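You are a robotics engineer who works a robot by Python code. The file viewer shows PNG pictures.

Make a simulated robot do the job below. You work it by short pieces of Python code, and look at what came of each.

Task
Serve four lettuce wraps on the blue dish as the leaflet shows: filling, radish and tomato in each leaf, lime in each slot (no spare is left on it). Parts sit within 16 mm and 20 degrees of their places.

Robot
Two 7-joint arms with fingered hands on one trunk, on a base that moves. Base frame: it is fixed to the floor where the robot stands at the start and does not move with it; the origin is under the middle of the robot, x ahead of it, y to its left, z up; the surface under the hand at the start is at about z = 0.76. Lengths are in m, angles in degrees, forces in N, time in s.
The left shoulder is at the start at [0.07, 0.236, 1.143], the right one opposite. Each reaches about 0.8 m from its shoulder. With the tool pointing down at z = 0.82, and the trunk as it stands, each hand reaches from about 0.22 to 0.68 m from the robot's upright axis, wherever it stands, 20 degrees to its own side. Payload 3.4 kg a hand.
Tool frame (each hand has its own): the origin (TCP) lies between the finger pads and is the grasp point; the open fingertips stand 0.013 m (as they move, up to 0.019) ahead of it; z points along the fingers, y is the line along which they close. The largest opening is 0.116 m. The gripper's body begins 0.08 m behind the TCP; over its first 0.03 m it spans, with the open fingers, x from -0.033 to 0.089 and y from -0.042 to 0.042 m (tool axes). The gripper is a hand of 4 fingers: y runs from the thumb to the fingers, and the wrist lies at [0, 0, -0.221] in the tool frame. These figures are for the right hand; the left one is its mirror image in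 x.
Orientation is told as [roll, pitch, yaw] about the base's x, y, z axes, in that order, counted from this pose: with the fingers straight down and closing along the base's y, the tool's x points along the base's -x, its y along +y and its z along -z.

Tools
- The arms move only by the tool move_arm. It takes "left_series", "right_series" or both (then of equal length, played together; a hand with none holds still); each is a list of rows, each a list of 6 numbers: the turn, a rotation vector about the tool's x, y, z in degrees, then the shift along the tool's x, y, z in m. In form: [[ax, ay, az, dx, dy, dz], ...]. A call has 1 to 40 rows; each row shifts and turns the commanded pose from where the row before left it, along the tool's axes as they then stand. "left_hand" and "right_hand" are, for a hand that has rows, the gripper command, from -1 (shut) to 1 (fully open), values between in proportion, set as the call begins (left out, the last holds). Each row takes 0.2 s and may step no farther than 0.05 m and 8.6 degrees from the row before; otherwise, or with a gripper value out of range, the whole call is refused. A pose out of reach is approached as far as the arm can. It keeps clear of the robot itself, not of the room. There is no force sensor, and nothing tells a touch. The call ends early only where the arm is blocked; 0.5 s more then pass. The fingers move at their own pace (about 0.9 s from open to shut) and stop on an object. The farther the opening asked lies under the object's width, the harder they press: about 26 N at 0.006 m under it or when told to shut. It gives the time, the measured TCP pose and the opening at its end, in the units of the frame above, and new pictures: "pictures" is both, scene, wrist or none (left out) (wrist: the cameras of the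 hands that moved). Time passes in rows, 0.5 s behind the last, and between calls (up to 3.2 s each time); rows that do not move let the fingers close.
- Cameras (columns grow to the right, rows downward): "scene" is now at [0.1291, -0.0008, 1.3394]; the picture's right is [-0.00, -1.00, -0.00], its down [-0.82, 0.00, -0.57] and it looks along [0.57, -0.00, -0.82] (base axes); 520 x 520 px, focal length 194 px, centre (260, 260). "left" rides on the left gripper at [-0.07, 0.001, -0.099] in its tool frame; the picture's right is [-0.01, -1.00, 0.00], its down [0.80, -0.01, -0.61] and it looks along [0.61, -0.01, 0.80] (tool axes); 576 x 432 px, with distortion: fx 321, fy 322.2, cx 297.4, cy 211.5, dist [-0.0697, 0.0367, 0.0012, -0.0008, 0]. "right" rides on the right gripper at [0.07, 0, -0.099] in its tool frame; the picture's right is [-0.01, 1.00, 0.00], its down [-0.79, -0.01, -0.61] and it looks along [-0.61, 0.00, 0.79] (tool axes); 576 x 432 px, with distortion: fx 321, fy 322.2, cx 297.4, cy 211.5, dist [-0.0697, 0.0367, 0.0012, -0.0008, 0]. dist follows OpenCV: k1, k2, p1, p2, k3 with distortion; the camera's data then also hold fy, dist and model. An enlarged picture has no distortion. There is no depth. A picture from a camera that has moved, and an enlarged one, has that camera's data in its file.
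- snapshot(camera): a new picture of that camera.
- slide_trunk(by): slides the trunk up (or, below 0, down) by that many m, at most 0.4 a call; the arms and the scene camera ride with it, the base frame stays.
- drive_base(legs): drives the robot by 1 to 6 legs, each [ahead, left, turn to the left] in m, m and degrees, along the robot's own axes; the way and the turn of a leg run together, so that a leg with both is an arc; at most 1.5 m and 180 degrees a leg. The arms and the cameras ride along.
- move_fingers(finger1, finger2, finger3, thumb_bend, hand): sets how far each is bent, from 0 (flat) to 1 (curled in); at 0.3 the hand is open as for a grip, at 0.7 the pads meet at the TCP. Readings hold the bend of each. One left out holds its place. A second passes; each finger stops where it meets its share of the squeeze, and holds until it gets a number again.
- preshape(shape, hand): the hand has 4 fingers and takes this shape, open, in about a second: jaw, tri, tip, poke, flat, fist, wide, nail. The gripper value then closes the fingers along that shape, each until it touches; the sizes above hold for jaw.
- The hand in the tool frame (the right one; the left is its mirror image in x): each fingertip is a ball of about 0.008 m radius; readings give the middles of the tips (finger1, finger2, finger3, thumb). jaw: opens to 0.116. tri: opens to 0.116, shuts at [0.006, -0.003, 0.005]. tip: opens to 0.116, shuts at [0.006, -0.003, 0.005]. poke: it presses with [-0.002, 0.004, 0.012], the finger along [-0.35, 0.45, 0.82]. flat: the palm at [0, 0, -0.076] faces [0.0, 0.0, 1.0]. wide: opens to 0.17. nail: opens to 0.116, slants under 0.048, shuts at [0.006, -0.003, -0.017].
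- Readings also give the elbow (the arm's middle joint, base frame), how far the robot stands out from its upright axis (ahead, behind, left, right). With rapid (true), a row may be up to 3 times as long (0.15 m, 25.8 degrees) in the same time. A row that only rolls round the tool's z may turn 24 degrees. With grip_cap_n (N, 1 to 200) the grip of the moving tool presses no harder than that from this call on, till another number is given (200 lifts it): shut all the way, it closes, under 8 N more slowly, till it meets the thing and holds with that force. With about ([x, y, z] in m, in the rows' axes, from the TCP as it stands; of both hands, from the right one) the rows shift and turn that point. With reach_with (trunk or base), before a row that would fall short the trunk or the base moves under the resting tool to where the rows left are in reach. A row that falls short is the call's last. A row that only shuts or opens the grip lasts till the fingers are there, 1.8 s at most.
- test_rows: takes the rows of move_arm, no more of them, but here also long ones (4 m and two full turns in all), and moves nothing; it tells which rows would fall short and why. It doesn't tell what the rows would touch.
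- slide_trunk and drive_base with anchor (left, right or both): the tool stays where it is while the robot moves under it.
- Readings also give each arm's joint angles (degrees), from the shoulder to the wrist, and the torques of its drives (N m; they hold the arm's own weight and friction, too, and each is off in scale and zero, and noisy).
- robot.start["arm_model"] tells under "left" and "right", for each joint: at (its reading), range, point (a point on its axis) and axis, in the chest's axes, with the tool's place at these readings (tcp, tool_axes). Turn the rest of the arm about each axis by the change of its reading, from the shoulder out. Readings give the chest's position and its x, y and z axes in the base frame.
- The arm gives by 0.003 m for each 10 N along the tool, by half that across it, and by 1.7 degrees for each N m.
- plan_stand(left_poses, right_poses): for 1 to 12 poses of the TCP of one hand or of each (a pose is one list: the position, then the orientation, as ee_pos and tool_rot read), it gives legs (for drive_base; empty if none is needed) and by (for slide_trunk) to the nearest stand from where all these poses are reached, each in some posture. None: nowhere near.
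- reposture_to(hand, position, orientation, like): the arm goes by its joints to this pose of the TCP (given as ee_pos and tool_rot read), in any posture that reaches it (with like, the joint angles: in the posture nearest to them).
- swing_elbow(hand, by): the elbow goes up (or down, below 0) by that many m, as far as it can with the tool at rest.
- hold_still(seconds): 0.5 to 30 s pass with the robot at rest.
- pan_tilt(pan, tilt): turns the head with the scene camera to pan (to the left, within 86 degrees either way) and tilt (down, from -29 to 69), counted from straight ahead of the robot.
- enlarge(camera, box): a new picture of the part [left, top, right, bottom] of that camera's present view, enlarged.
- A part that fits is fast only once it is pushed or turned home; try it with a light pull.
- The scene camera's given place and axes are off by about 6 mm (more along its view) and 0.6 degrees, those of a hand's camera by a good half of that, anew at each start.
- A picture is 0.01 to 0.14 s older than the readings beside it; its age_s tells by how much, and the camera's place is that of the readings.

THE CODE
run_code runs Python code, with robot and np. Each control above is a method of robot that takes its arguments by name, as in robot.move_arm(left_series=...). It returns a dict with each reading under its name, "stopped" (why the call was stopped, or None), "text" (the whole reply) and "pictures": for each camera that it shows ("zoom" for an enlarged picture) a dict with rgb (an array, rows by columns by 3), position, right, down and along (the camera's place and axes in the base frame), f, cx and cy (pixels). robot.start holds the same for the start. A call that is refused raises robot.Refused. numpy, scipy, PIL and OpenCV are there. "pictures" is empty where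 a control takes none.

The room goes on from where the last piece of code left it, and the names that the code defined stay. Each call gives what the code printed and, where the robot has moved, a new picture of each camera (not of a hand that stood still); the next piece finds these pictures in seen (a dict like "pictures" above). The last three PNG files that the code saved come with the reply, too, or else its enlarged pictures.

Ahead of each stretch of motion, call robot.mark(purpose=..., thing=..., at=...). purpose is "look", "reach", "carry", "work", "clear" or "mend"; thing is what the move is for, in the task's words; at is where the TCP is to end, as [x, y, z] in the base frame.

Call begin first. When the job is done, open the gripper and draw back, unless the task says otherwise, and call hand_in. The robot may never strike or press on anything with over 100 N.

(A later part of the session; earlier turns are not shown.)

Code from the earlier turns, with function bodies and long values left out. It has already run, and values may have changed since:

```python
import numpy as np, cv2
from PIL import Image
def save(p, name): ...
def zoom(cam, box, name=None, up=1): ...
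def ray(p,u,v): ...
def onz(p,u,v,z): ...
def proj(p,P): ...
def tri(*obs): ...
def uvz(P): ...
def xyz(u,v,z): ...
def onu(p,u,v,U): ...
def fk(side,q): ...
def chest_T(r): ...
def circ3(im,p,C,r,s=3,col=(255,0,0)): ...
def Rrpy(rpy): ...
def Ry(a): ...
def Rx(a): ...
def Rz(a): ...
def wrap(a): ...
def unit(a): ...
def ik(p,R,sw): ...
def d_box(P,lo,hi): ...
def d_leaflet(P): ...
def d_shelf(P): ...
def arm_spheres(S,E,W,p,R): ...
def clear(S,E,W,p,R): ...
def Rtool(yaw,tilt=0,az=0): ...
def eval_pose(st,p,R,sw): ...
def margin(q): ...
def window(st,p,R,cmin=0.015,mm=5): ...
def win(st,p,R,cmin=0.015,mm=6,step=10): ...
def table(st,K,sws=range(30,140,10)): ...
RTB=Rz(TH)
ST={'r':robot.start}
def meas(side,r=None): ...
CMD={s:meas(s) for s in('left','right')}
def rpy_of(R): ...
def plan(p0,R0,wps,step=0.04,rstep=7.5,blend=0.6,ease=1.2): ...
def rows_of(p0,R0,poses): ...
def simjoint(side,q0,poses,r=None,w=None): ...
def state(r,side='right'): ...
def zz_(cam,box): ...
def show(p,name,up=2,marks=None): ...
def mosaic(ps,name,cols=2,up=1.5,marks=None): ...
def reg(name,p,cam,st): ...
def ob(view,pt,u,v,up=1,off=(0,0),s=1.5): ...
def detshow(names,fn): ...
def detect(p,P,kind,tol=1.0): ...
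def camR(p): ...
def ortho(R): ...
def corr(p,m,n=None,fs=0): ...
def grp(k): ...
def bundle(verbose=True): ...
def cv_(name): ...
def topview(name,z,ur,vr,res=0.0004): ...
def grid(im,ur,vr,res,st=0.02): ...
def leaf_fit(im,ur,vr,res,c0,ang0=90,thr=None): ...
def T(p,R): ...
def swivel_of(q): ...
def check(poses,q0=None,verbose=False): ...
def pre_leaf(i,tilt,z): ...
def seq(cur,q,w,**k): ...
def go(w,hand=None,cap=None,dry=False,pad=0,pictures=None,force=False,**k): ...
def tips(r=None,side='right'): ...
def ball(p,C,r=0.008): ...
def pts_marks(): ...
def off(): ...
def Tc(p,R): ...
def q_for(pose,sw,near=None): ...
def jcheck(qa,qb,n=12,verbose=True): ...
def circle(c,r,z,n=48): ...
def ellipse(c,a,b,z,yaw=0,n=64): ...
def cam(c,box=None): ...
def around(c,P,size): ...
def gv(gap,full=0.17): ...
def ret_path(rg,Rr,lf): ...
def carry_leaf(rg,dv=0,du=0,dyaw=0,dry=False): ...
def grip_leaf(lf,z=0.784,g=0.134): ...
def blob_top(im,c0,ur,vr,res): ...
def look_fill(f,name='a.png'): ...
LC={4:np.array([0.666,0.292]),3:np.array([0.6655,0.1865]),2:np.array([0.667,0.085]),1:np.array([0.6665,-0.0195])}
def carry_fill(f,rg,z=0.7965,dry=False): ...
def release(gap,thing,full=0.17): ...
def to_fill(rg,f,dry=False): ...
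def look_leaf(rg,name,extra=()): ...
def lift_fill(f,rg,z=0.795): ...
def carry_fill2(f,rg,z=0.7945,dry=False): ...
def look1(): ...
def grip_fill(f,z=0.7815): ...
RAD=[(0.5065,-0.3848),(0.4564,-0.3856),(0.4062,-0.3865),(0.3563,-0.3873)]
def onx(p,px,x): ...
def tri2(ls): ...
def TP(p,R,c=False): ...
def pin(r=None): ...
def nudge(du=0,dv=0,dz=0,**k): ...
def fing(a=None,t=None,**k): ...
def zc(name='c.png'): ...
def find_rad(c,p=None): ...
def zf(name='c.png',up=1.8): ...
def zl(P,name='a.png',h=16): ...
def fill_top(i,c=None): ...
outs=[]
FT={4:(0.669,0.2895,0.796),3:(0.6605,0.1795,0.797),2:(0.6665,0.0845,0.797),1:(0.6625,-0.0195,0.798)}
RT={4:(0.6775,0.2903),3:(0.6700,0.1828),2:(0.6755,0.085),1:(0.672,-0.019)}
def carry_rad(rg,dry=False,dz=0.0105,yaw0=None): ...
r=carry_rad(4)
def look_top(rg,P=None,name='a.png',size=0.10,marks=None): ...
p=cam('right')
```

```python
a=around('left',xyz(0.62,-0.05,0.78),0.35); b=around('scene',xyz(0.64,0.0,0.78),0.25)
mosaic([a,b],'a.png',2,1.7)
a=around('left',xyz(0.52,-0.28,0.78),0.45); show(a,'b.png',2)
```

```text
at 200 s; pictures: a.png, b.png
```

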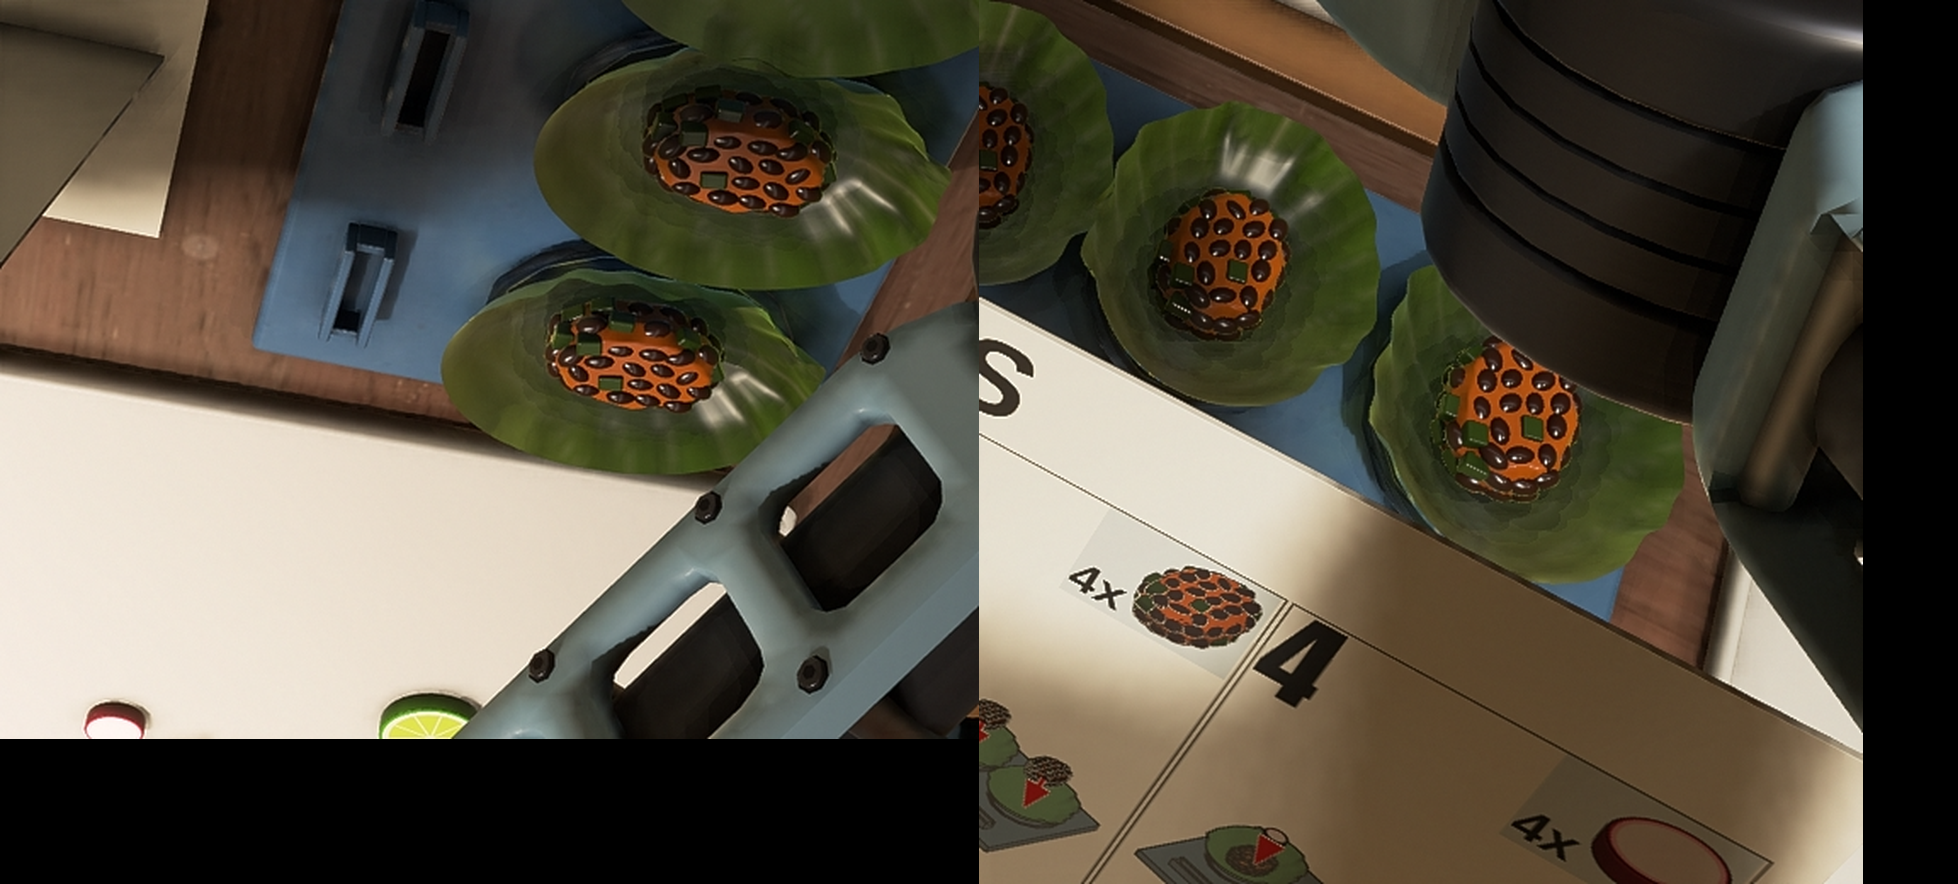

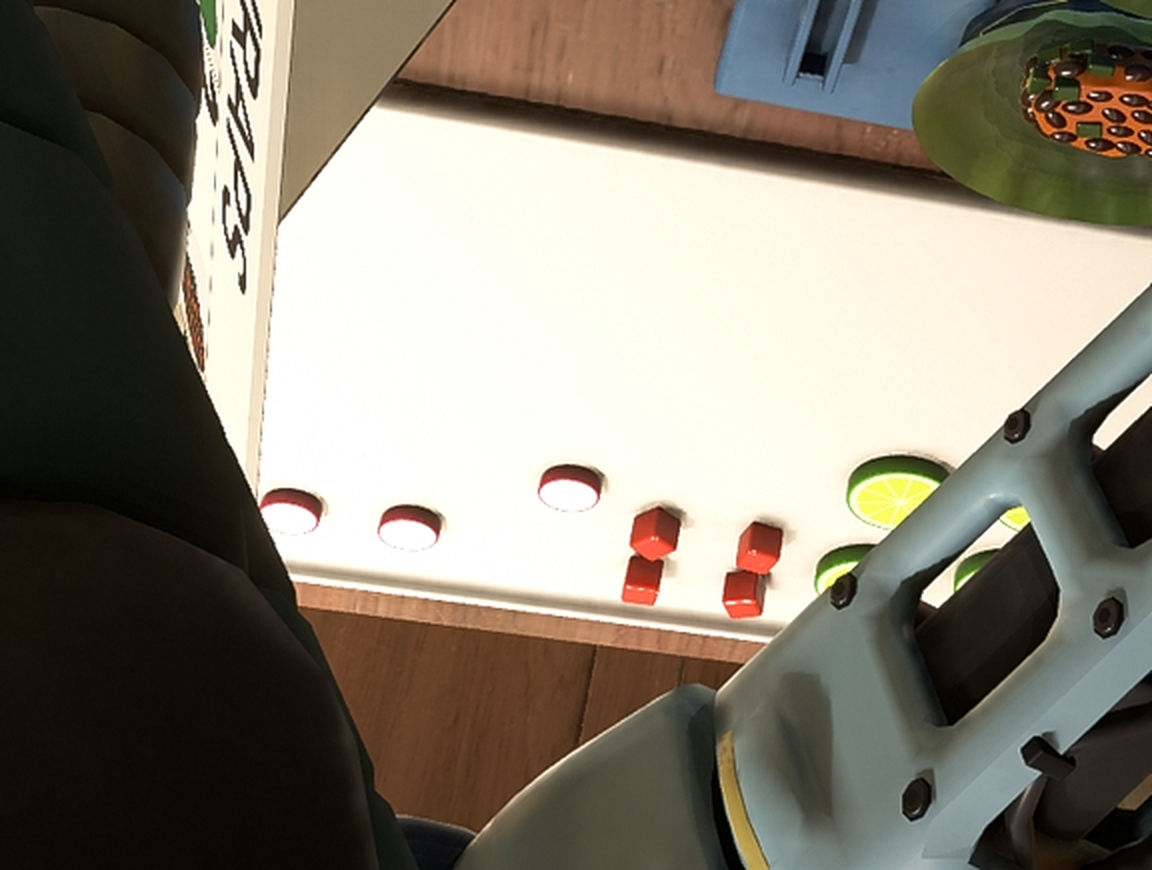

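```python
a=around('left',xyz(0.52,-0.335,0.775),0.08)
ur=(0.44,0.62); vr=(-0.42,-0.28); res=0.0002
im=topview(a,0.775,ur,vr,res); Image.fromarray(grid(im,ur,vr,res,0.01)).save('a.png')
```

```text
at 200 s; pictures: a.png
```

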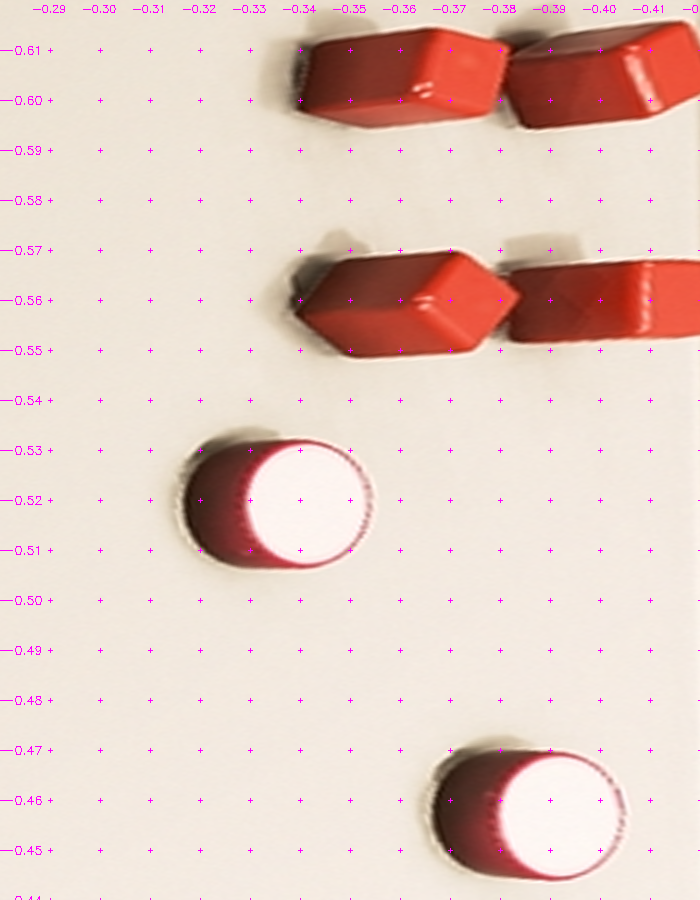

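```python
RAD[0]=(0.5193,-0.3352)
def to_rad(rg,c,yaw,dry=False,hand=gv(0.034,0.116),purpose='reach',zh=0.790):
    p=pin(); R0=RTB.T@CMD['right'][1]; Rp=Rtool(yaw)
    w=[(*TP((p[0]-0.002,p[1]-0.001,0.826),R0),0.016)]
    if rg>1: w+=[TP((0.635,p[1]-0.06,0.832),R0)]
    w+=[TP((0.59,-0.14,0.832),Rtool(-88,3,90)),TP((c[0]+0.006,c[1]+0.02,0.815),Rp),(*TP((*c,zh),Rp),0.02)]
    robot.mark(purpose=purpose,thing='radish slice',at=list(TP((*c,0.775),Rp)[0]))
    return go(w,blend=0.45,dry=dry,hand=hand,cap=200,step=0.045)
Rp=Rtool(-78)
r=to_rad(4,RAD[0],-78,purpose='mend')
print(pin(),r['right_fingertips'],r['right_bend'],[uvz(t) for t in tips()])
p=cam('right'); show(p,'c.png',2,[ball(p,t) for t in tips()]+[ellipse(RAD[0],0.0125,0.0125,0.7755)])
```

```text
rows 19 min leaflet 69 mm (row 0), shelf 12 mm (row 1), joint margin 20; end swivel 142 [  68.  109. -127.   90.  103.  -32.   -8.]
t 204.7 stopped None | tcp uvz [ 0.5128 -0.315   0.7731] rpy [-0.3, 0.1, -70.9] gap 0.0342 q [69.7, 110.3, -128.2, 91.4, 100.3, -33.0, -6.0] elbow [ 0.3401 -0.3049  1.2471] chest [0.0607, 0.1262, 1.2395]
   cmd-meas mm [ 2.5 -1.6  0.9] deg [ 0.   -0.32 -0.1 ]
   swivel 140
[ 0.5169 -0.3336  0.7891] [[0.0194, 0.0248, -0.0169], [-0.0191, 0.0237, -0.0174], [-0.019, -0.0255, -0.0165], [0.0186, -0.0246, -0.0172]] [0.62, 0.62, 0.62, 0.48] [array([ 0.5331, -0.2909,  0.7899]), array([ 0.5401, -0.3288,  0.7903]), array([ 0.492 , -0.339 ,  0.7897]), array([ 0.485 , -0.302 ,  0.7905])]
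at 205 s; pictures: scene, right, c.png
```

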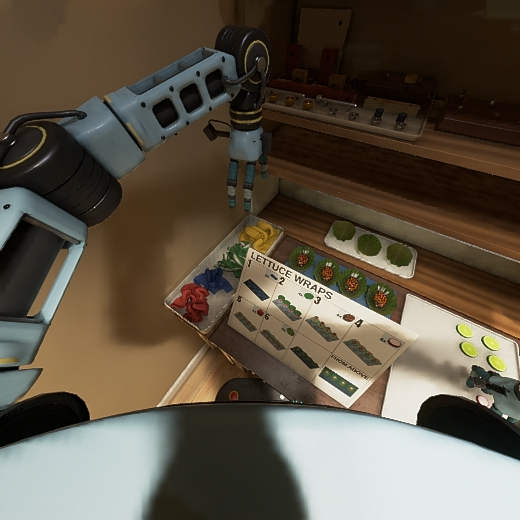

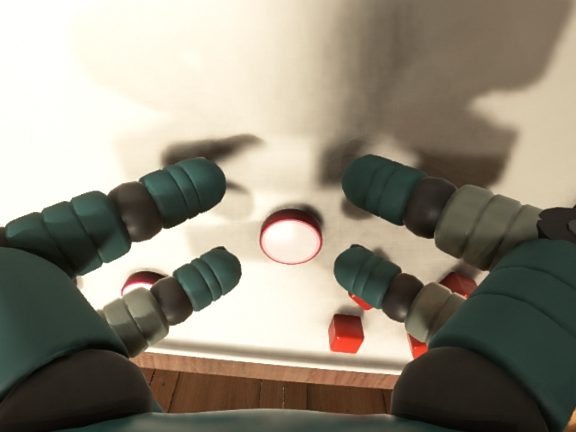

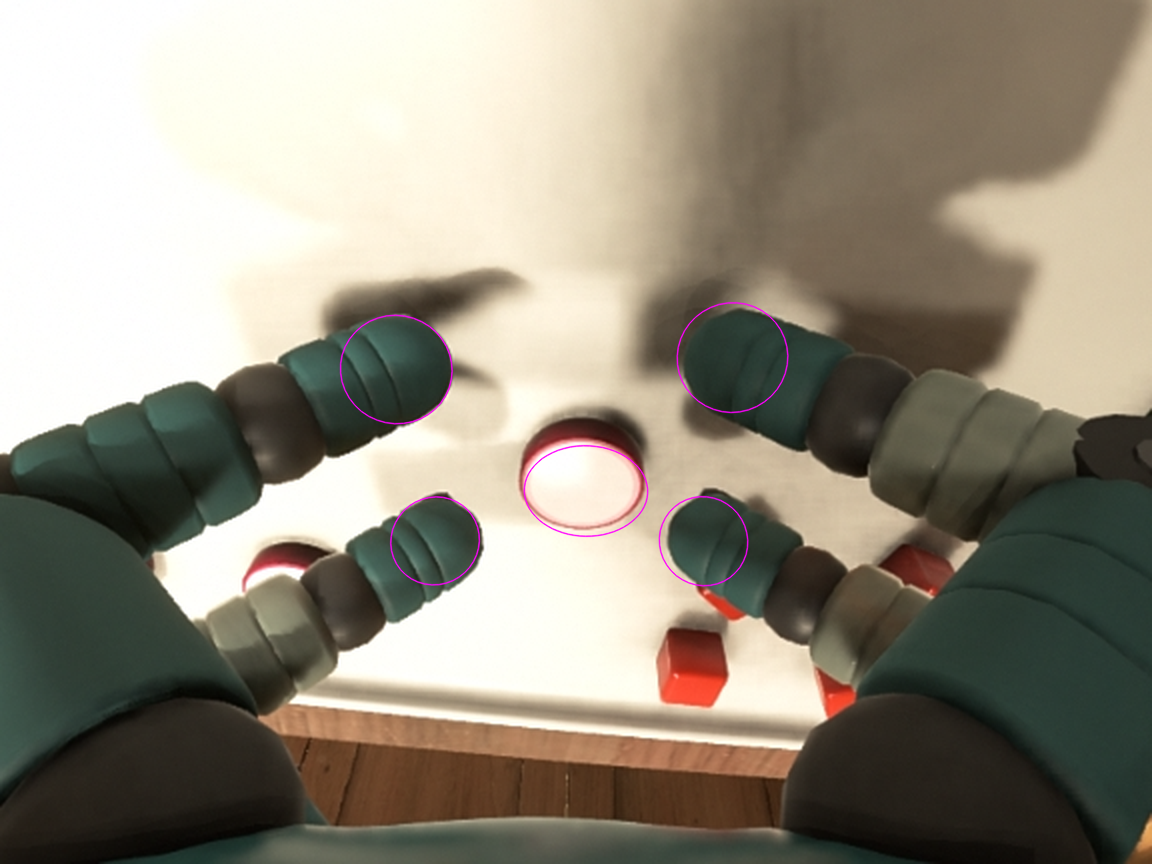

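```python
RAD[0]=(0.5183,-0.3338)
r=go([(*TP((*RAD[0],0.7730),Rp,True),0.007)])
print(pin(),r['right_fingertips'],r['right_joint torques'],[uvz(t) for t in tips()])
p=zf(); zl(xyz(0.515,-0.315,0.775));
```

```text
rows 4 min leaflet 221 mm (row 0), shelf 159 mm (row 0), joint margin 14; end swivel 143 [  71.  106. -133.   88.  104.  -30.   -8.]
t 205.9 stopped None | tcp uvz [ 0.516  -0.3147  0.7581] rpy [-0.2, 0.1, -70.9] gap 0.0337 q [69.5, 105.2, -132.6, 87.6, 105.5, -28.6, -8.1] elbow [ 0.3592 -0.2949  1.244 ] chest [0.0598, 0.1268, 1.2438]
   cmd-meas mm [ 0.9 -2.1 -0.2] deg [-0.03 -0.22 -0.1 ]
   swivel 146
[ 0.52   -0.3333  0.7741] [[0.0194, 0.0248, -0.0169], [-0.0191, 0.0237, -0.0174], [-0.019, -0.0255, -0.0165], [0.0186, -0.0246, -0.0172]] [-0.29, 3.47, 1.95, -0.92, 0.18, 0.02, -0.08] [array([ 0.5362, -0.2906,  0.7749]), array([ 0.5432, -0.3285,  0.7754]), array([ 0.4951, -0.3387,  0.7747]), array([ 0.4881, -0.3017,  0.7754])]
at 206 s; pictures: scene, right, c.png, a.png
```

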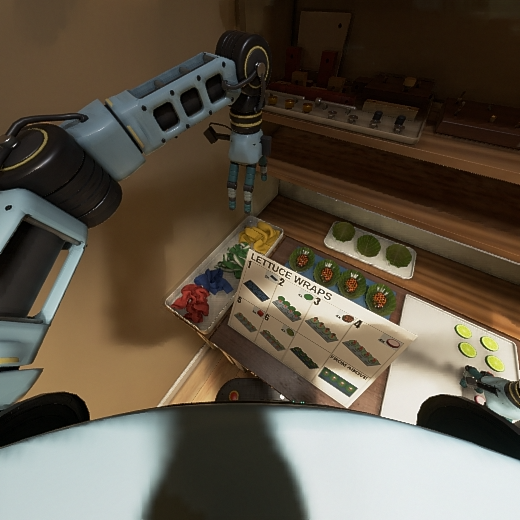

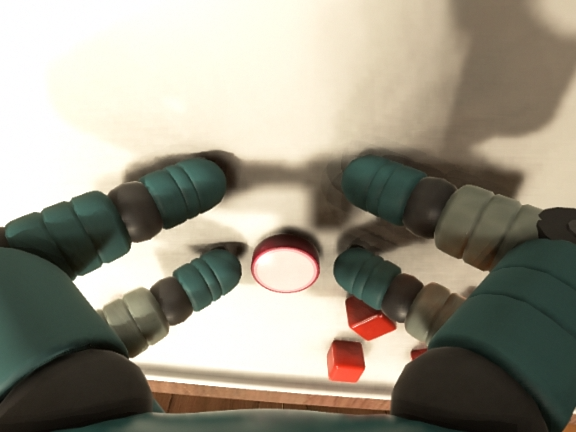

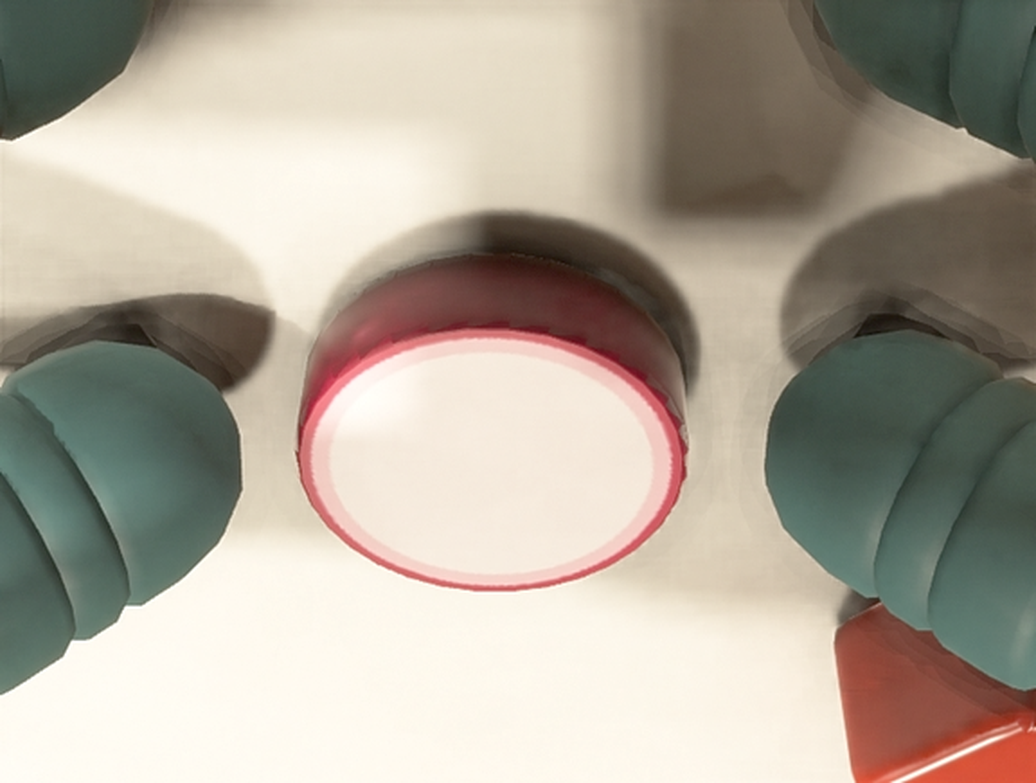

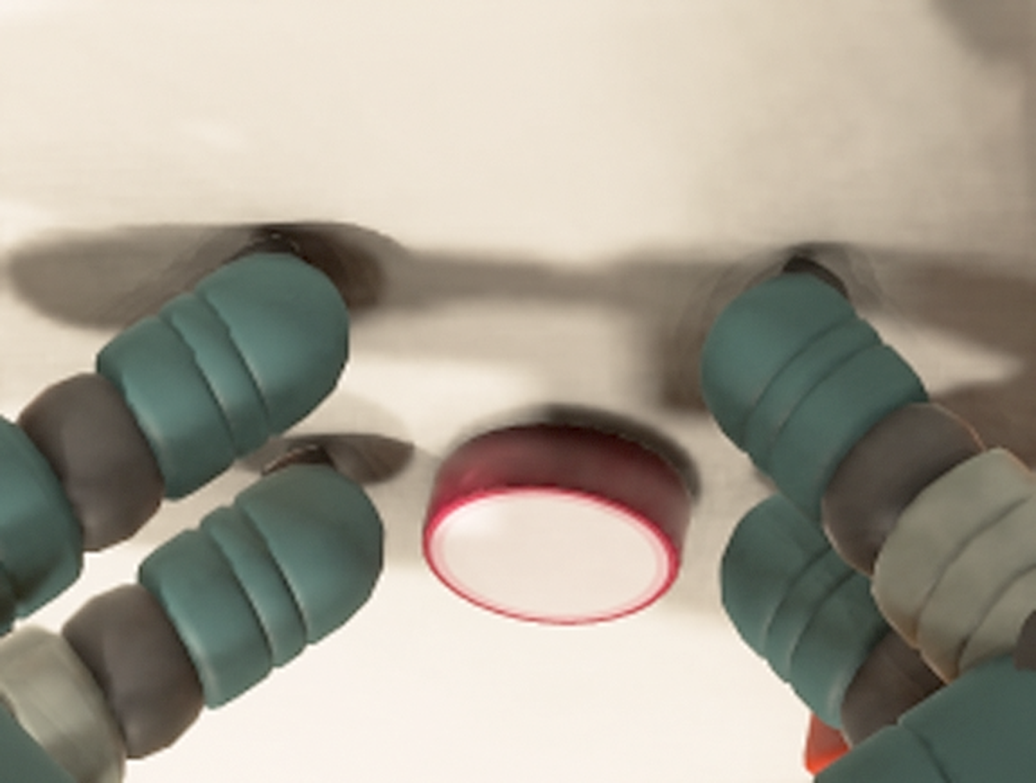

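```python
r=nudge(-0.0003,-0.0012,-0.001,hand=-1,cap=4,pad=3)
print(pin(),r['right_fingertips'],r['right_joint torques'],[uvz(t) for t in tips()])
p=zf(); zl(xyz(0.515,-0.315,0.775));
```

```text
rows 4 min leaflet 227 mm (row 0), shelf 165 mm (row 3), joint margin 13; end swivel 146 [  70.  104. -134.   86.  107.  -29.   -9.]
t 207.2 stopped None | tcp uvz [ 0.5139 -0.3153  0.7577] rpy [-0.3, 0.0, -70.9] gap 0.0059 q [69.5, 105.1, -132.9, 87.3, 105.8, -28.4, -8.4] elbow [ 0.3592 -0.2949  1.244 ] chest [0.0597, 0.1269, 1.2437]
   cmd-meas mm [ 2.7 -2.7 -0.8] deg [ 0.1  -0.28 -0.1 ]
   swivel 146
[ 0.518  -0.3338  0.7737] [[0.0188, 0.0081, -0.0171], [-0.019, 0.019, -0.018], [-0.0189, -0.0203, -0.0163], [0.0193, -0.0063, -0.0166]] [-0.24, 4.08, 1.9, -1.11, 0.03, -0.04, -0.08] [array([ 0.518 , -0.2952,  0.7748]), array([ 0.5366, -0.3299,  0.7756]), array([ 0.4981, -0.338 ,  0.7741]), array([ 0.5038, -0.2977,  0.7743])]
at 207 s; pictures: scene, right, c.png, a.png
```

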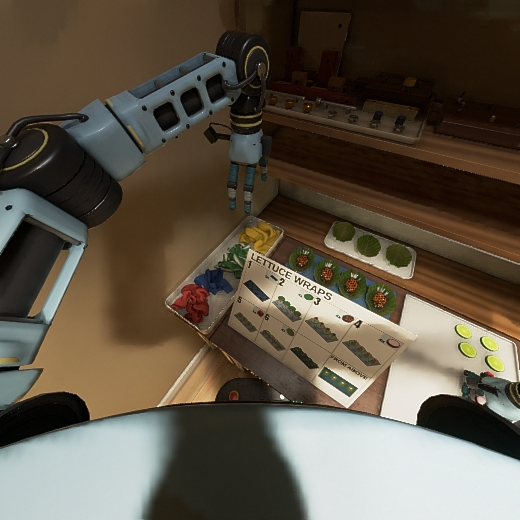

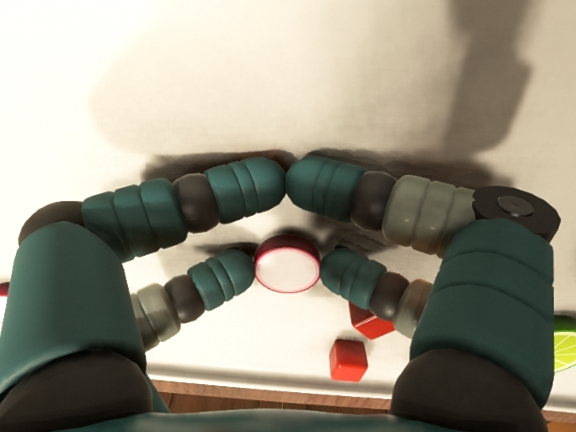

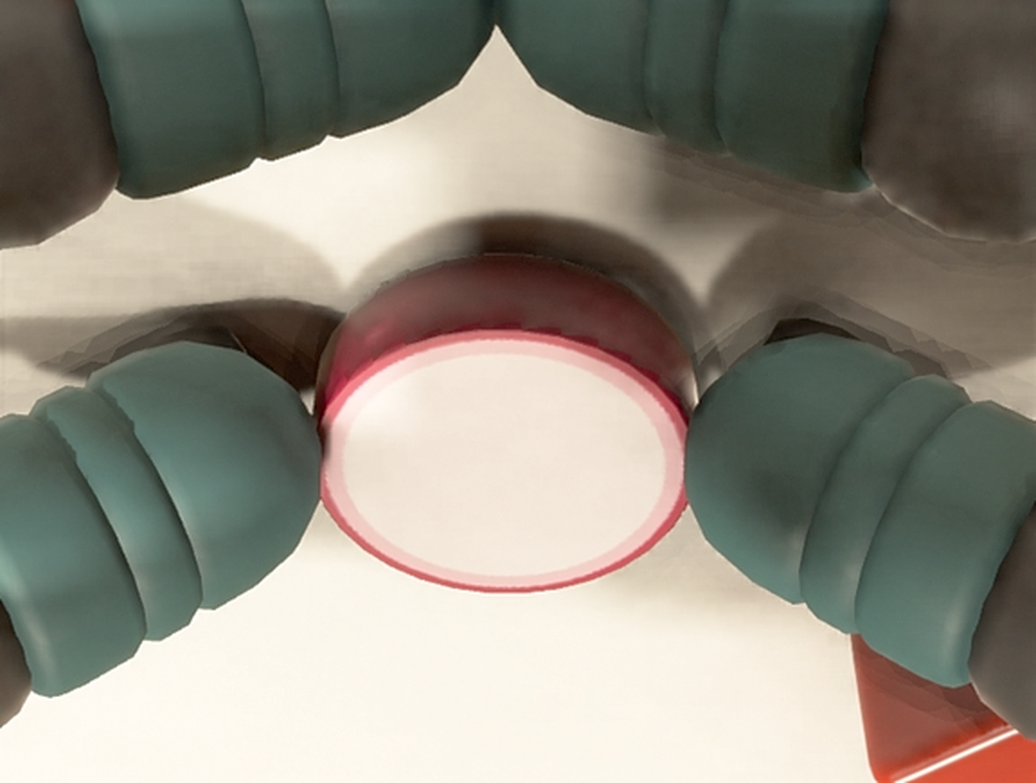

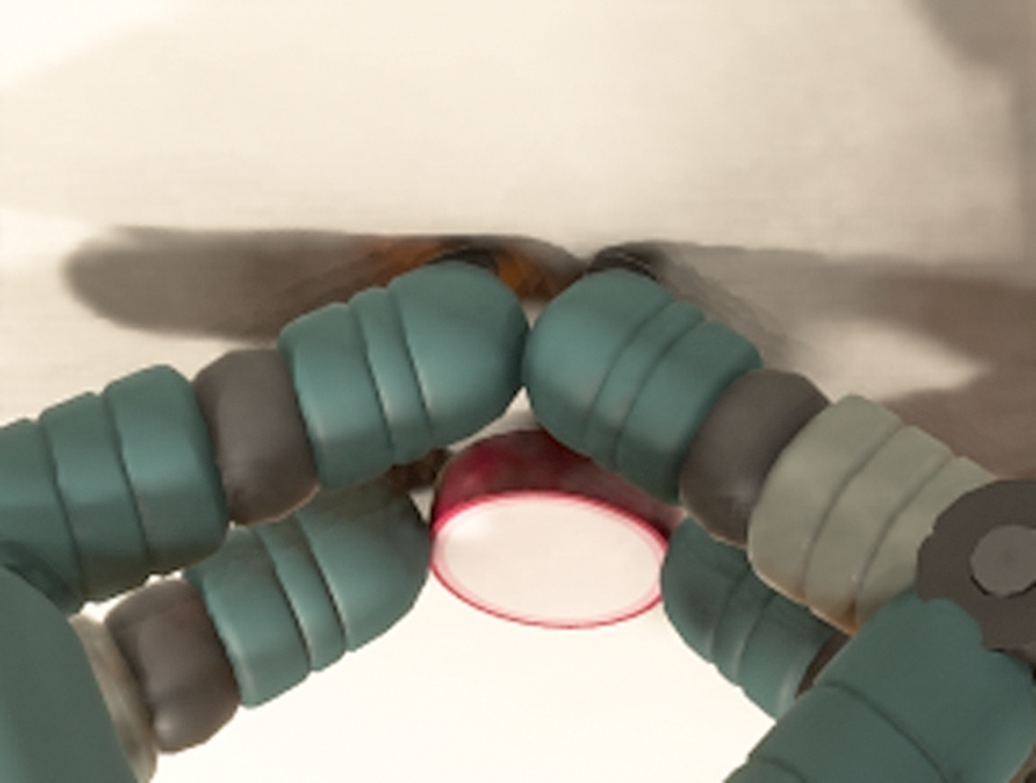

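```python
def slipshot():
    p=cam('right',[200,190,380,325]); im=p['rgb'].astype(float)
    col=im[:,275:291].mean(1); red=col[:,0]-col[:,1]
    ys=np.nonzero(red[100:350]>35)[0]+100
    row=im[255:262].mean(0); g=(row[:,1]-row[:,0]>8)&(row.sum(1)<420)
    xl=np.nonzero(g[:280])[0].max(); xr=np.nonzero(g[280:])[0].min()+280
    return p,(ys.min() if len(ys) else None,ys.max() if len(ys) else None,xl,xr)
shots=[slipshot()]; print(shots[-1][1])
P,R=CMD['right']; r=go([(P+np.array([0,0,0.008]),R,0.008)],cap=1.5,ease=0.5)
shots.append(slipshot()); print(shots[-1][1],r['right_fingertips'])
for k in range(2):
    r=robot.hold_still(seconds=1.0); ST['r']=r; shots.append(slipshot()); print(r['time_s'],shots[-1][1],r['right_fingertips'])
for s_ in shots: s_[0]['rgb']=(255*(s_[0]['rgb']/255.)**0.7).astype(np.uint8)
mosaic([s_[0] for s_ in shots],'a.png',2,1.4)
```

```text
(np.int64(172), np.int64(329), np.int64(160), np.int64(382))
rows 2 min leaflet 225 mm (row 1), shelf 161 mm (row 1), joint margin 15; end swivel 144 [  69.  106. -131.   88.  105.  -30.   -9.]
t 208.3 stopped None | tcp uvz [ 0.5139 -0.3145  0.7647] rpy [-0.3, 0.1, -70.9] gap 0.005 q [63.8, 106.4, -127.0, 89.4, 105.9, -28.8, -8.1] elbow [ 0.3567 -0.2989  1.249 ] chest [0.0605, 0.126, 1.2408]
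   cmd-meas mm [ 2.7 -3.5  0.2] deg [ 0.   -0.32 -0.1 ]
   swivel 146
(np.int64(169), np.int64(325), np.int64(169), np.int64(376)) [[0.0189, 0.0082, -0.0184], [-0.0189, 0.0178, -0.0174], [-0.0192, -0.0189, -0.018], [0.0188, -0.0068, -0.0182]]
209.4 (np.int64(152), np.int64(322), np.int64(183), np.int64(375)) [[0.0189, 0.0082, -0.0184], [-0.0189, 0.0178, -0.0174], [-0.0192, -0.0192, -0.0167], [0.019, -0.0066, -0.0159]]
210.4 (np.int64(168), np.int64(322), np.int64(172), np.int64(376)) [[0.0189, 0.0082, -0.0184], [-0.0189, 0.0178, -0.0174], [-0.0192, -0.0192, -0.0167], [0.019, -0.0066, -0.0159]]
at 210 s; pictures: scene, right, a.png
```

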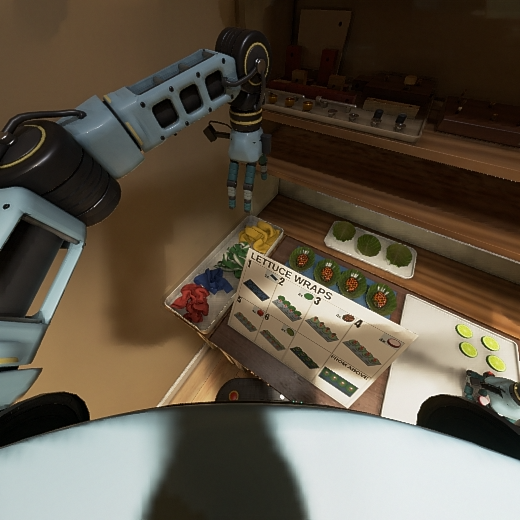

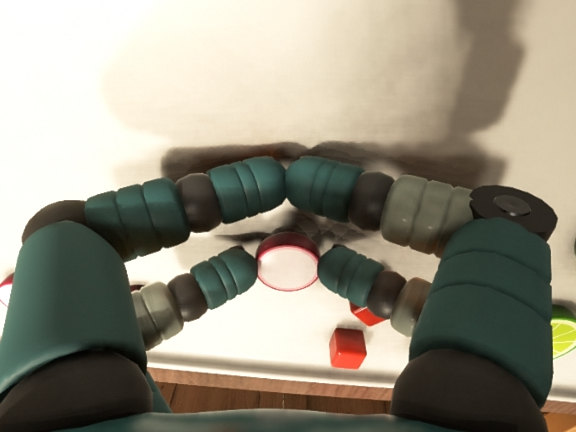

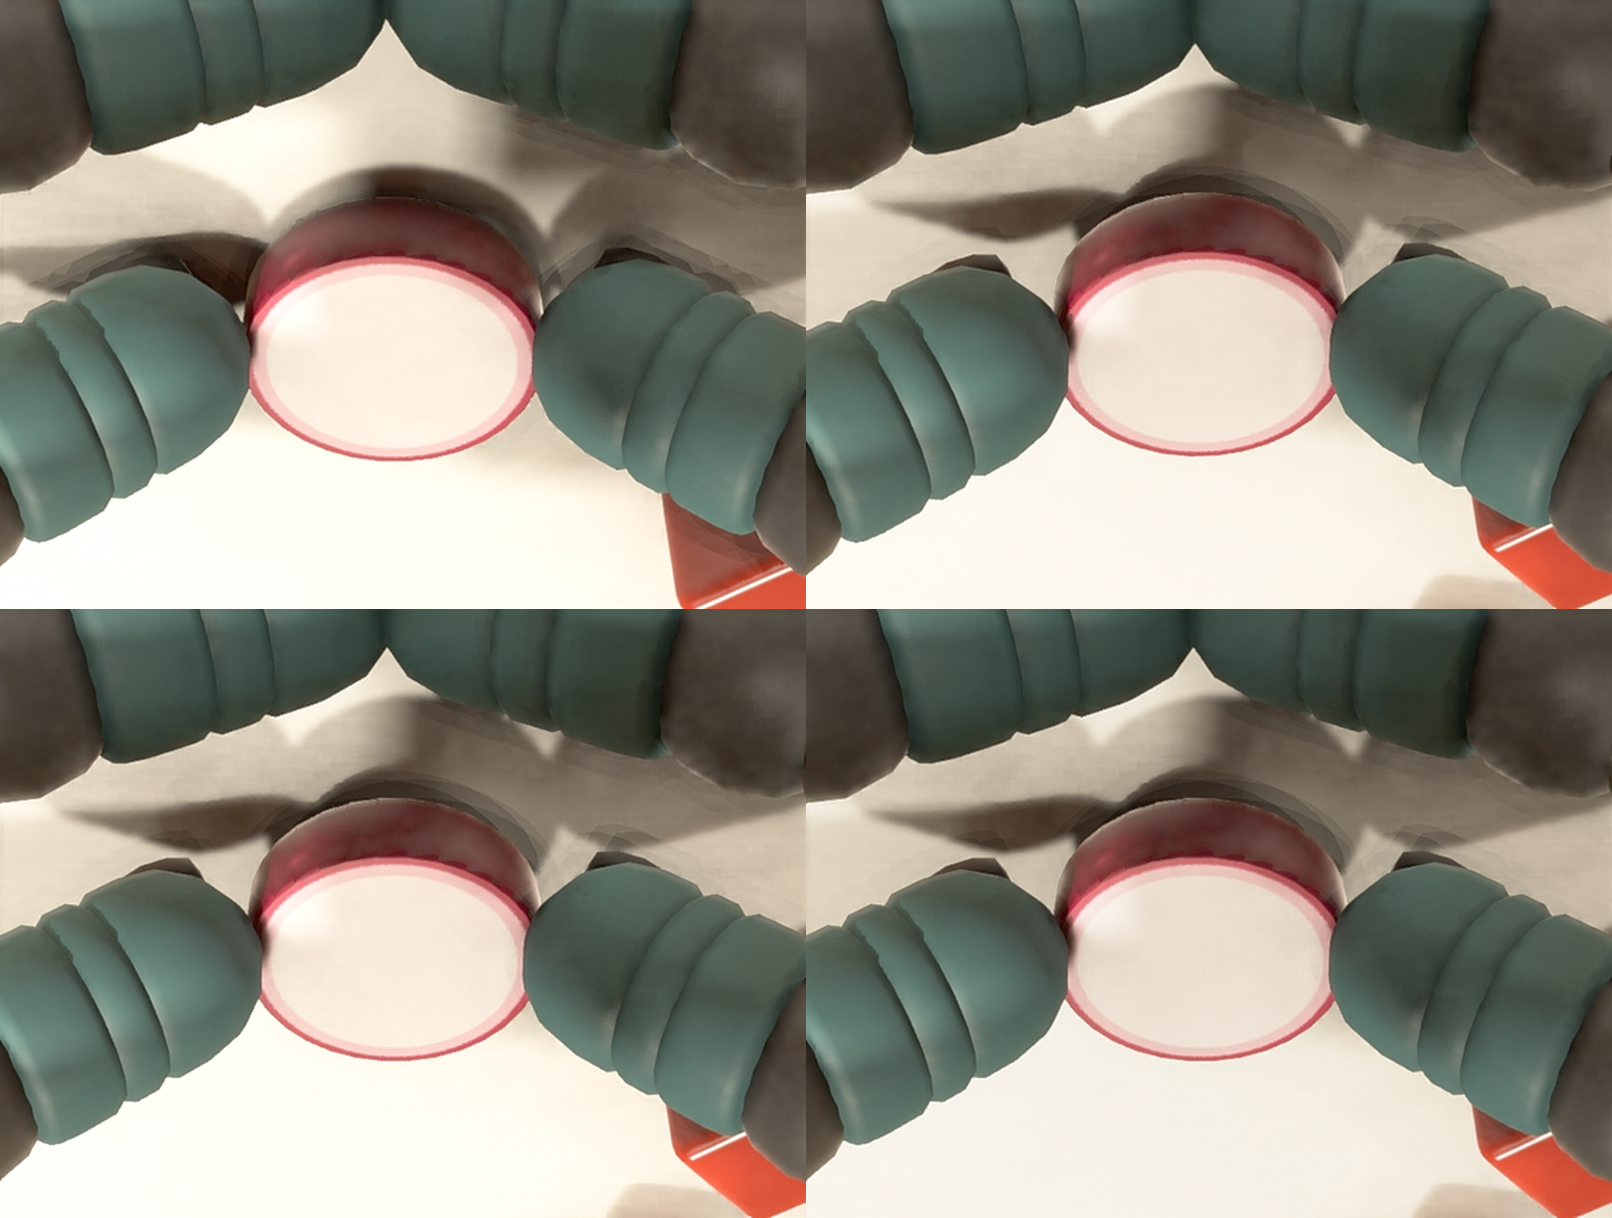

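```python
robot.mark(purpose='carry',thing='radish slice onto a filling',at=list(TP((*RT[4],0.806),Rtool(-90,9,90))[0]))
def held():
    t=np.array(ST['r']['right_fingertips']); return t[1,1]-t[2,1]
def carry_a():
    p=pin(); R0=RTB.T@CMD['right'][1]
    w=[(*TP((p[0]+0.004,p[1]+0.015,0.805),R0),0.02),TP((0.585,-0.16,0.824),Rtool(-88,3,90))]
    return go(w,blend=0.45,ease=1.6)
def carry_b(rg,dz=0.0105,dry=False):
    Rq=Rtool(-90,9,90); u,v=RT[rg]; z=FT[rg][2]+dz
    w=[]
    if rg>1: w+=[TP((0.635,v-0.06,0.828),Rq)]
    w+=[(*TP((u-0.004,v-0.008,0.822),Rq),0.03),(*TP((u-0.001,v-0.003,z),Rq),0.01)]
    return go(w,blend=0.45,dry=dry,ease=1.6)
r=carry_a(); s1=slipshot(); print(held(),s1[1])
if held()>0.033 and s1[1][1]>308:
    r=carry_b(4); s2=slipshot(); print(held(),s2[1],pin())
    look_top(4); p=cam('right'); show(p,'c.png',2)
else: show(s1[0],'c.png',2)
```

```text
rows 8 min leaflet 139 mm (row 7), shelf 82 mm (row 7), joint margin 21; end swivel 120 [  64.   97. -107.  104.   85.  -46.   38.]
t 212.4 stopped None | tcp uvz [ 0.5842 -0.1385  0.8082] rpy [-0.2, 2.9, -81.0] gap 0.0045 q [60.7, 97.6, -104.2, 104.4, 84.8, -45.4, 38.3] elbow [ 0.4006 -0.2765  1.2396] chest [0.0607, 0.1265, 1.2408]
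   cmd-meas mm [ 0.2 -1.7  0.8] deg [ 0.14 -0.29 -0.01]
   swivel 121
0.037 (np.int64(139), np.int64(319), np.int64(119), np.int64(375))
rows 16 min leaflet 61 mm (row 15), shelf 17 mm (row 12), joint margin 29; end swivel 89 [ 67.  13. -91.  31.  89. -60.  51.]
t 216.9 stopped None | tcp uvz [0.6769 0.309  0.7923] rpy [0.1, 9.0, -83.0] gap 0.0001 q [66.9, 15.3, -91.2, 36.5, 87.6, -60.3, 53.5] elbow [0.4911 0.0559 1.1309] chest [0.0605, 0.1303, 1.2397]
   cmd-meas mm [-0.4 -0.4  1.4] deg [-0.01  0.1   0.02]
   swivel 90
0.0147 (None, None, np.int64(267), np.int64(281)) [0.6769 0.2877 0.8051]
at 217 s; pictures: scene, right, a.png, c.png
```

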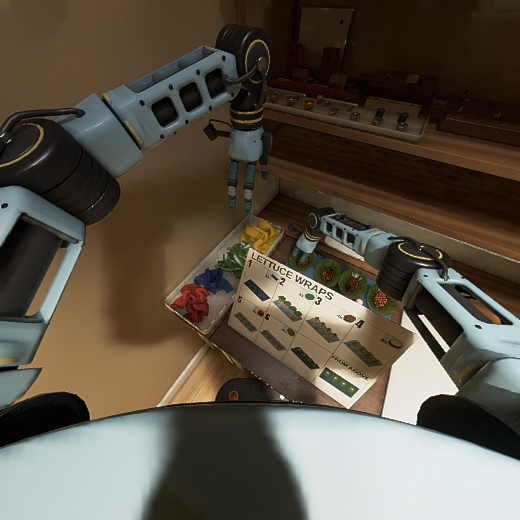

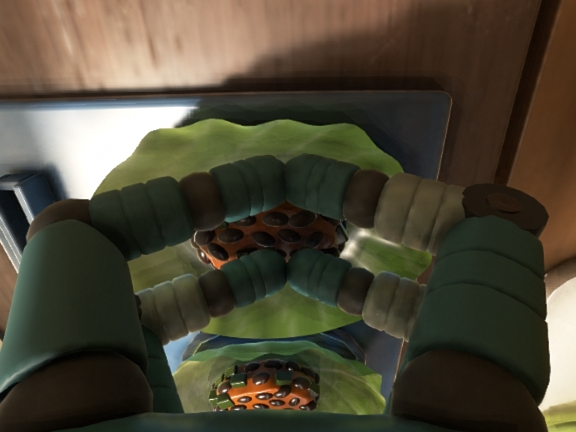

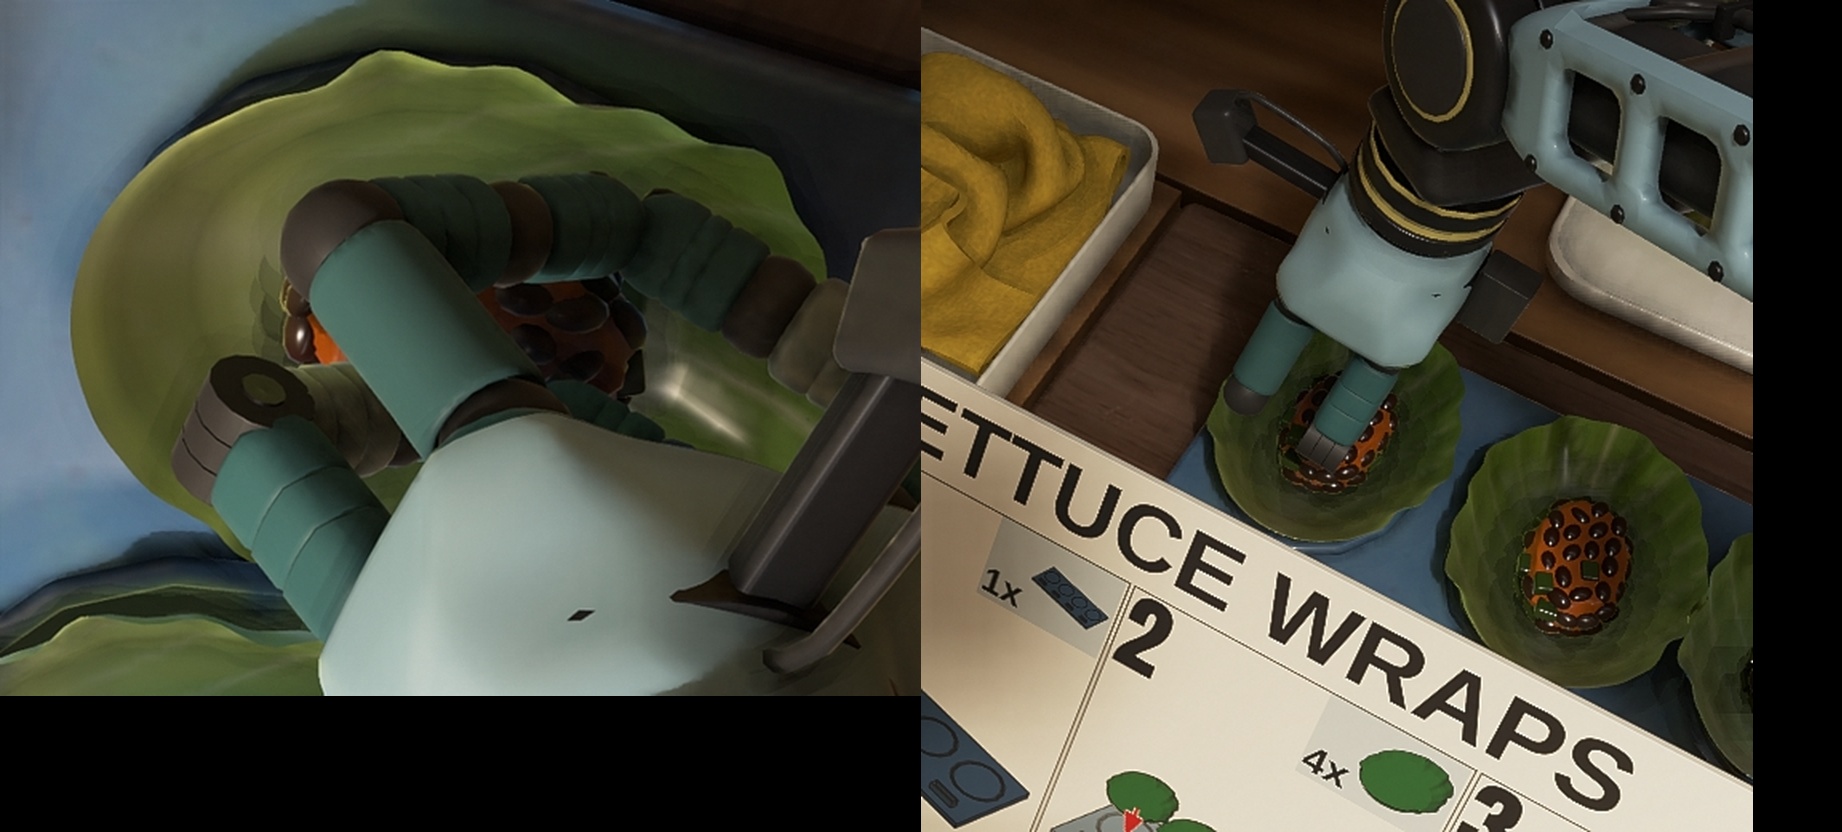

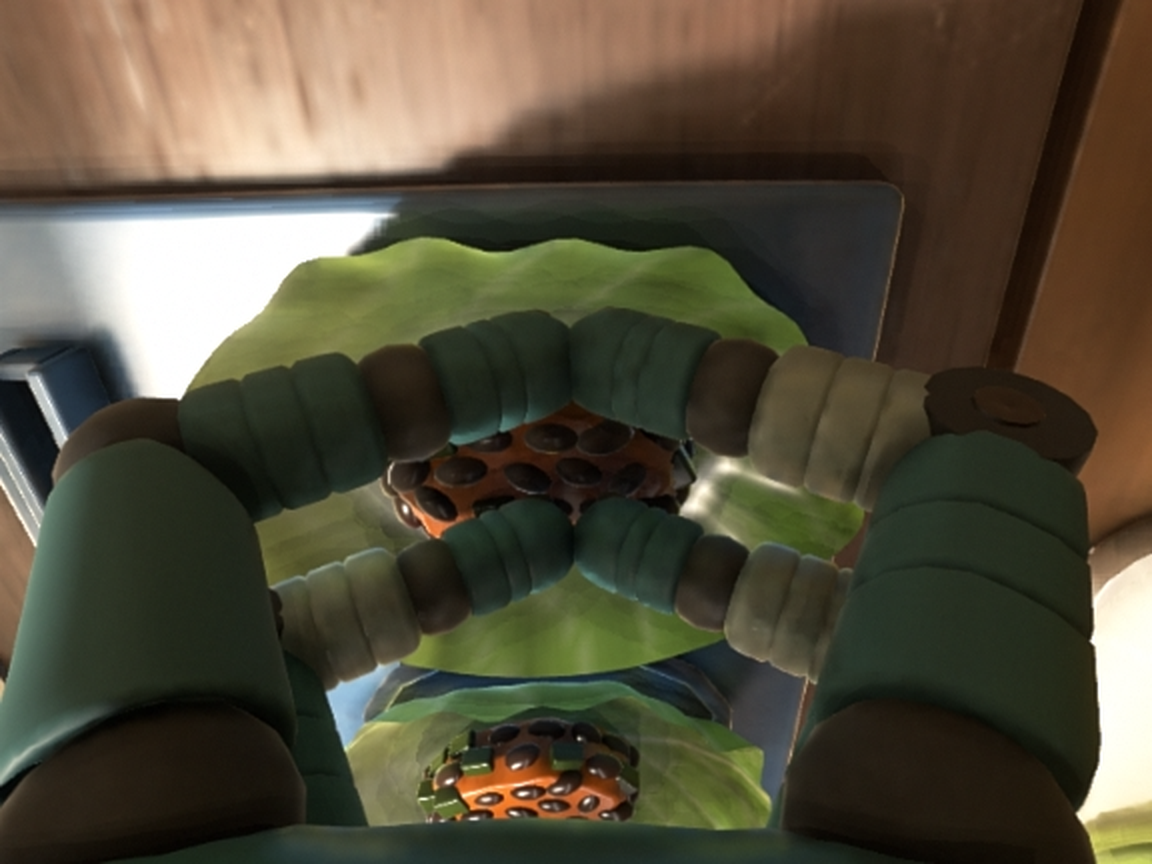

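```python
a=cam('left'); show(a,'b.png',2.2)
a=around('left',xyz(0.62,0.1,0.78),0.35); b=around('scene',xyz(0.64,0.08,0.78),0.35)
mosaic([a,b],'a.png',2,1.7)
s1[0]['rgb']=(255*(s1[0]['rgb']/255.)**0.7).astype(np.uint8); show(s1[0],'c.png',1.4)
```

```text
at 217 s; pictures: b.png, a.png, c.png
```

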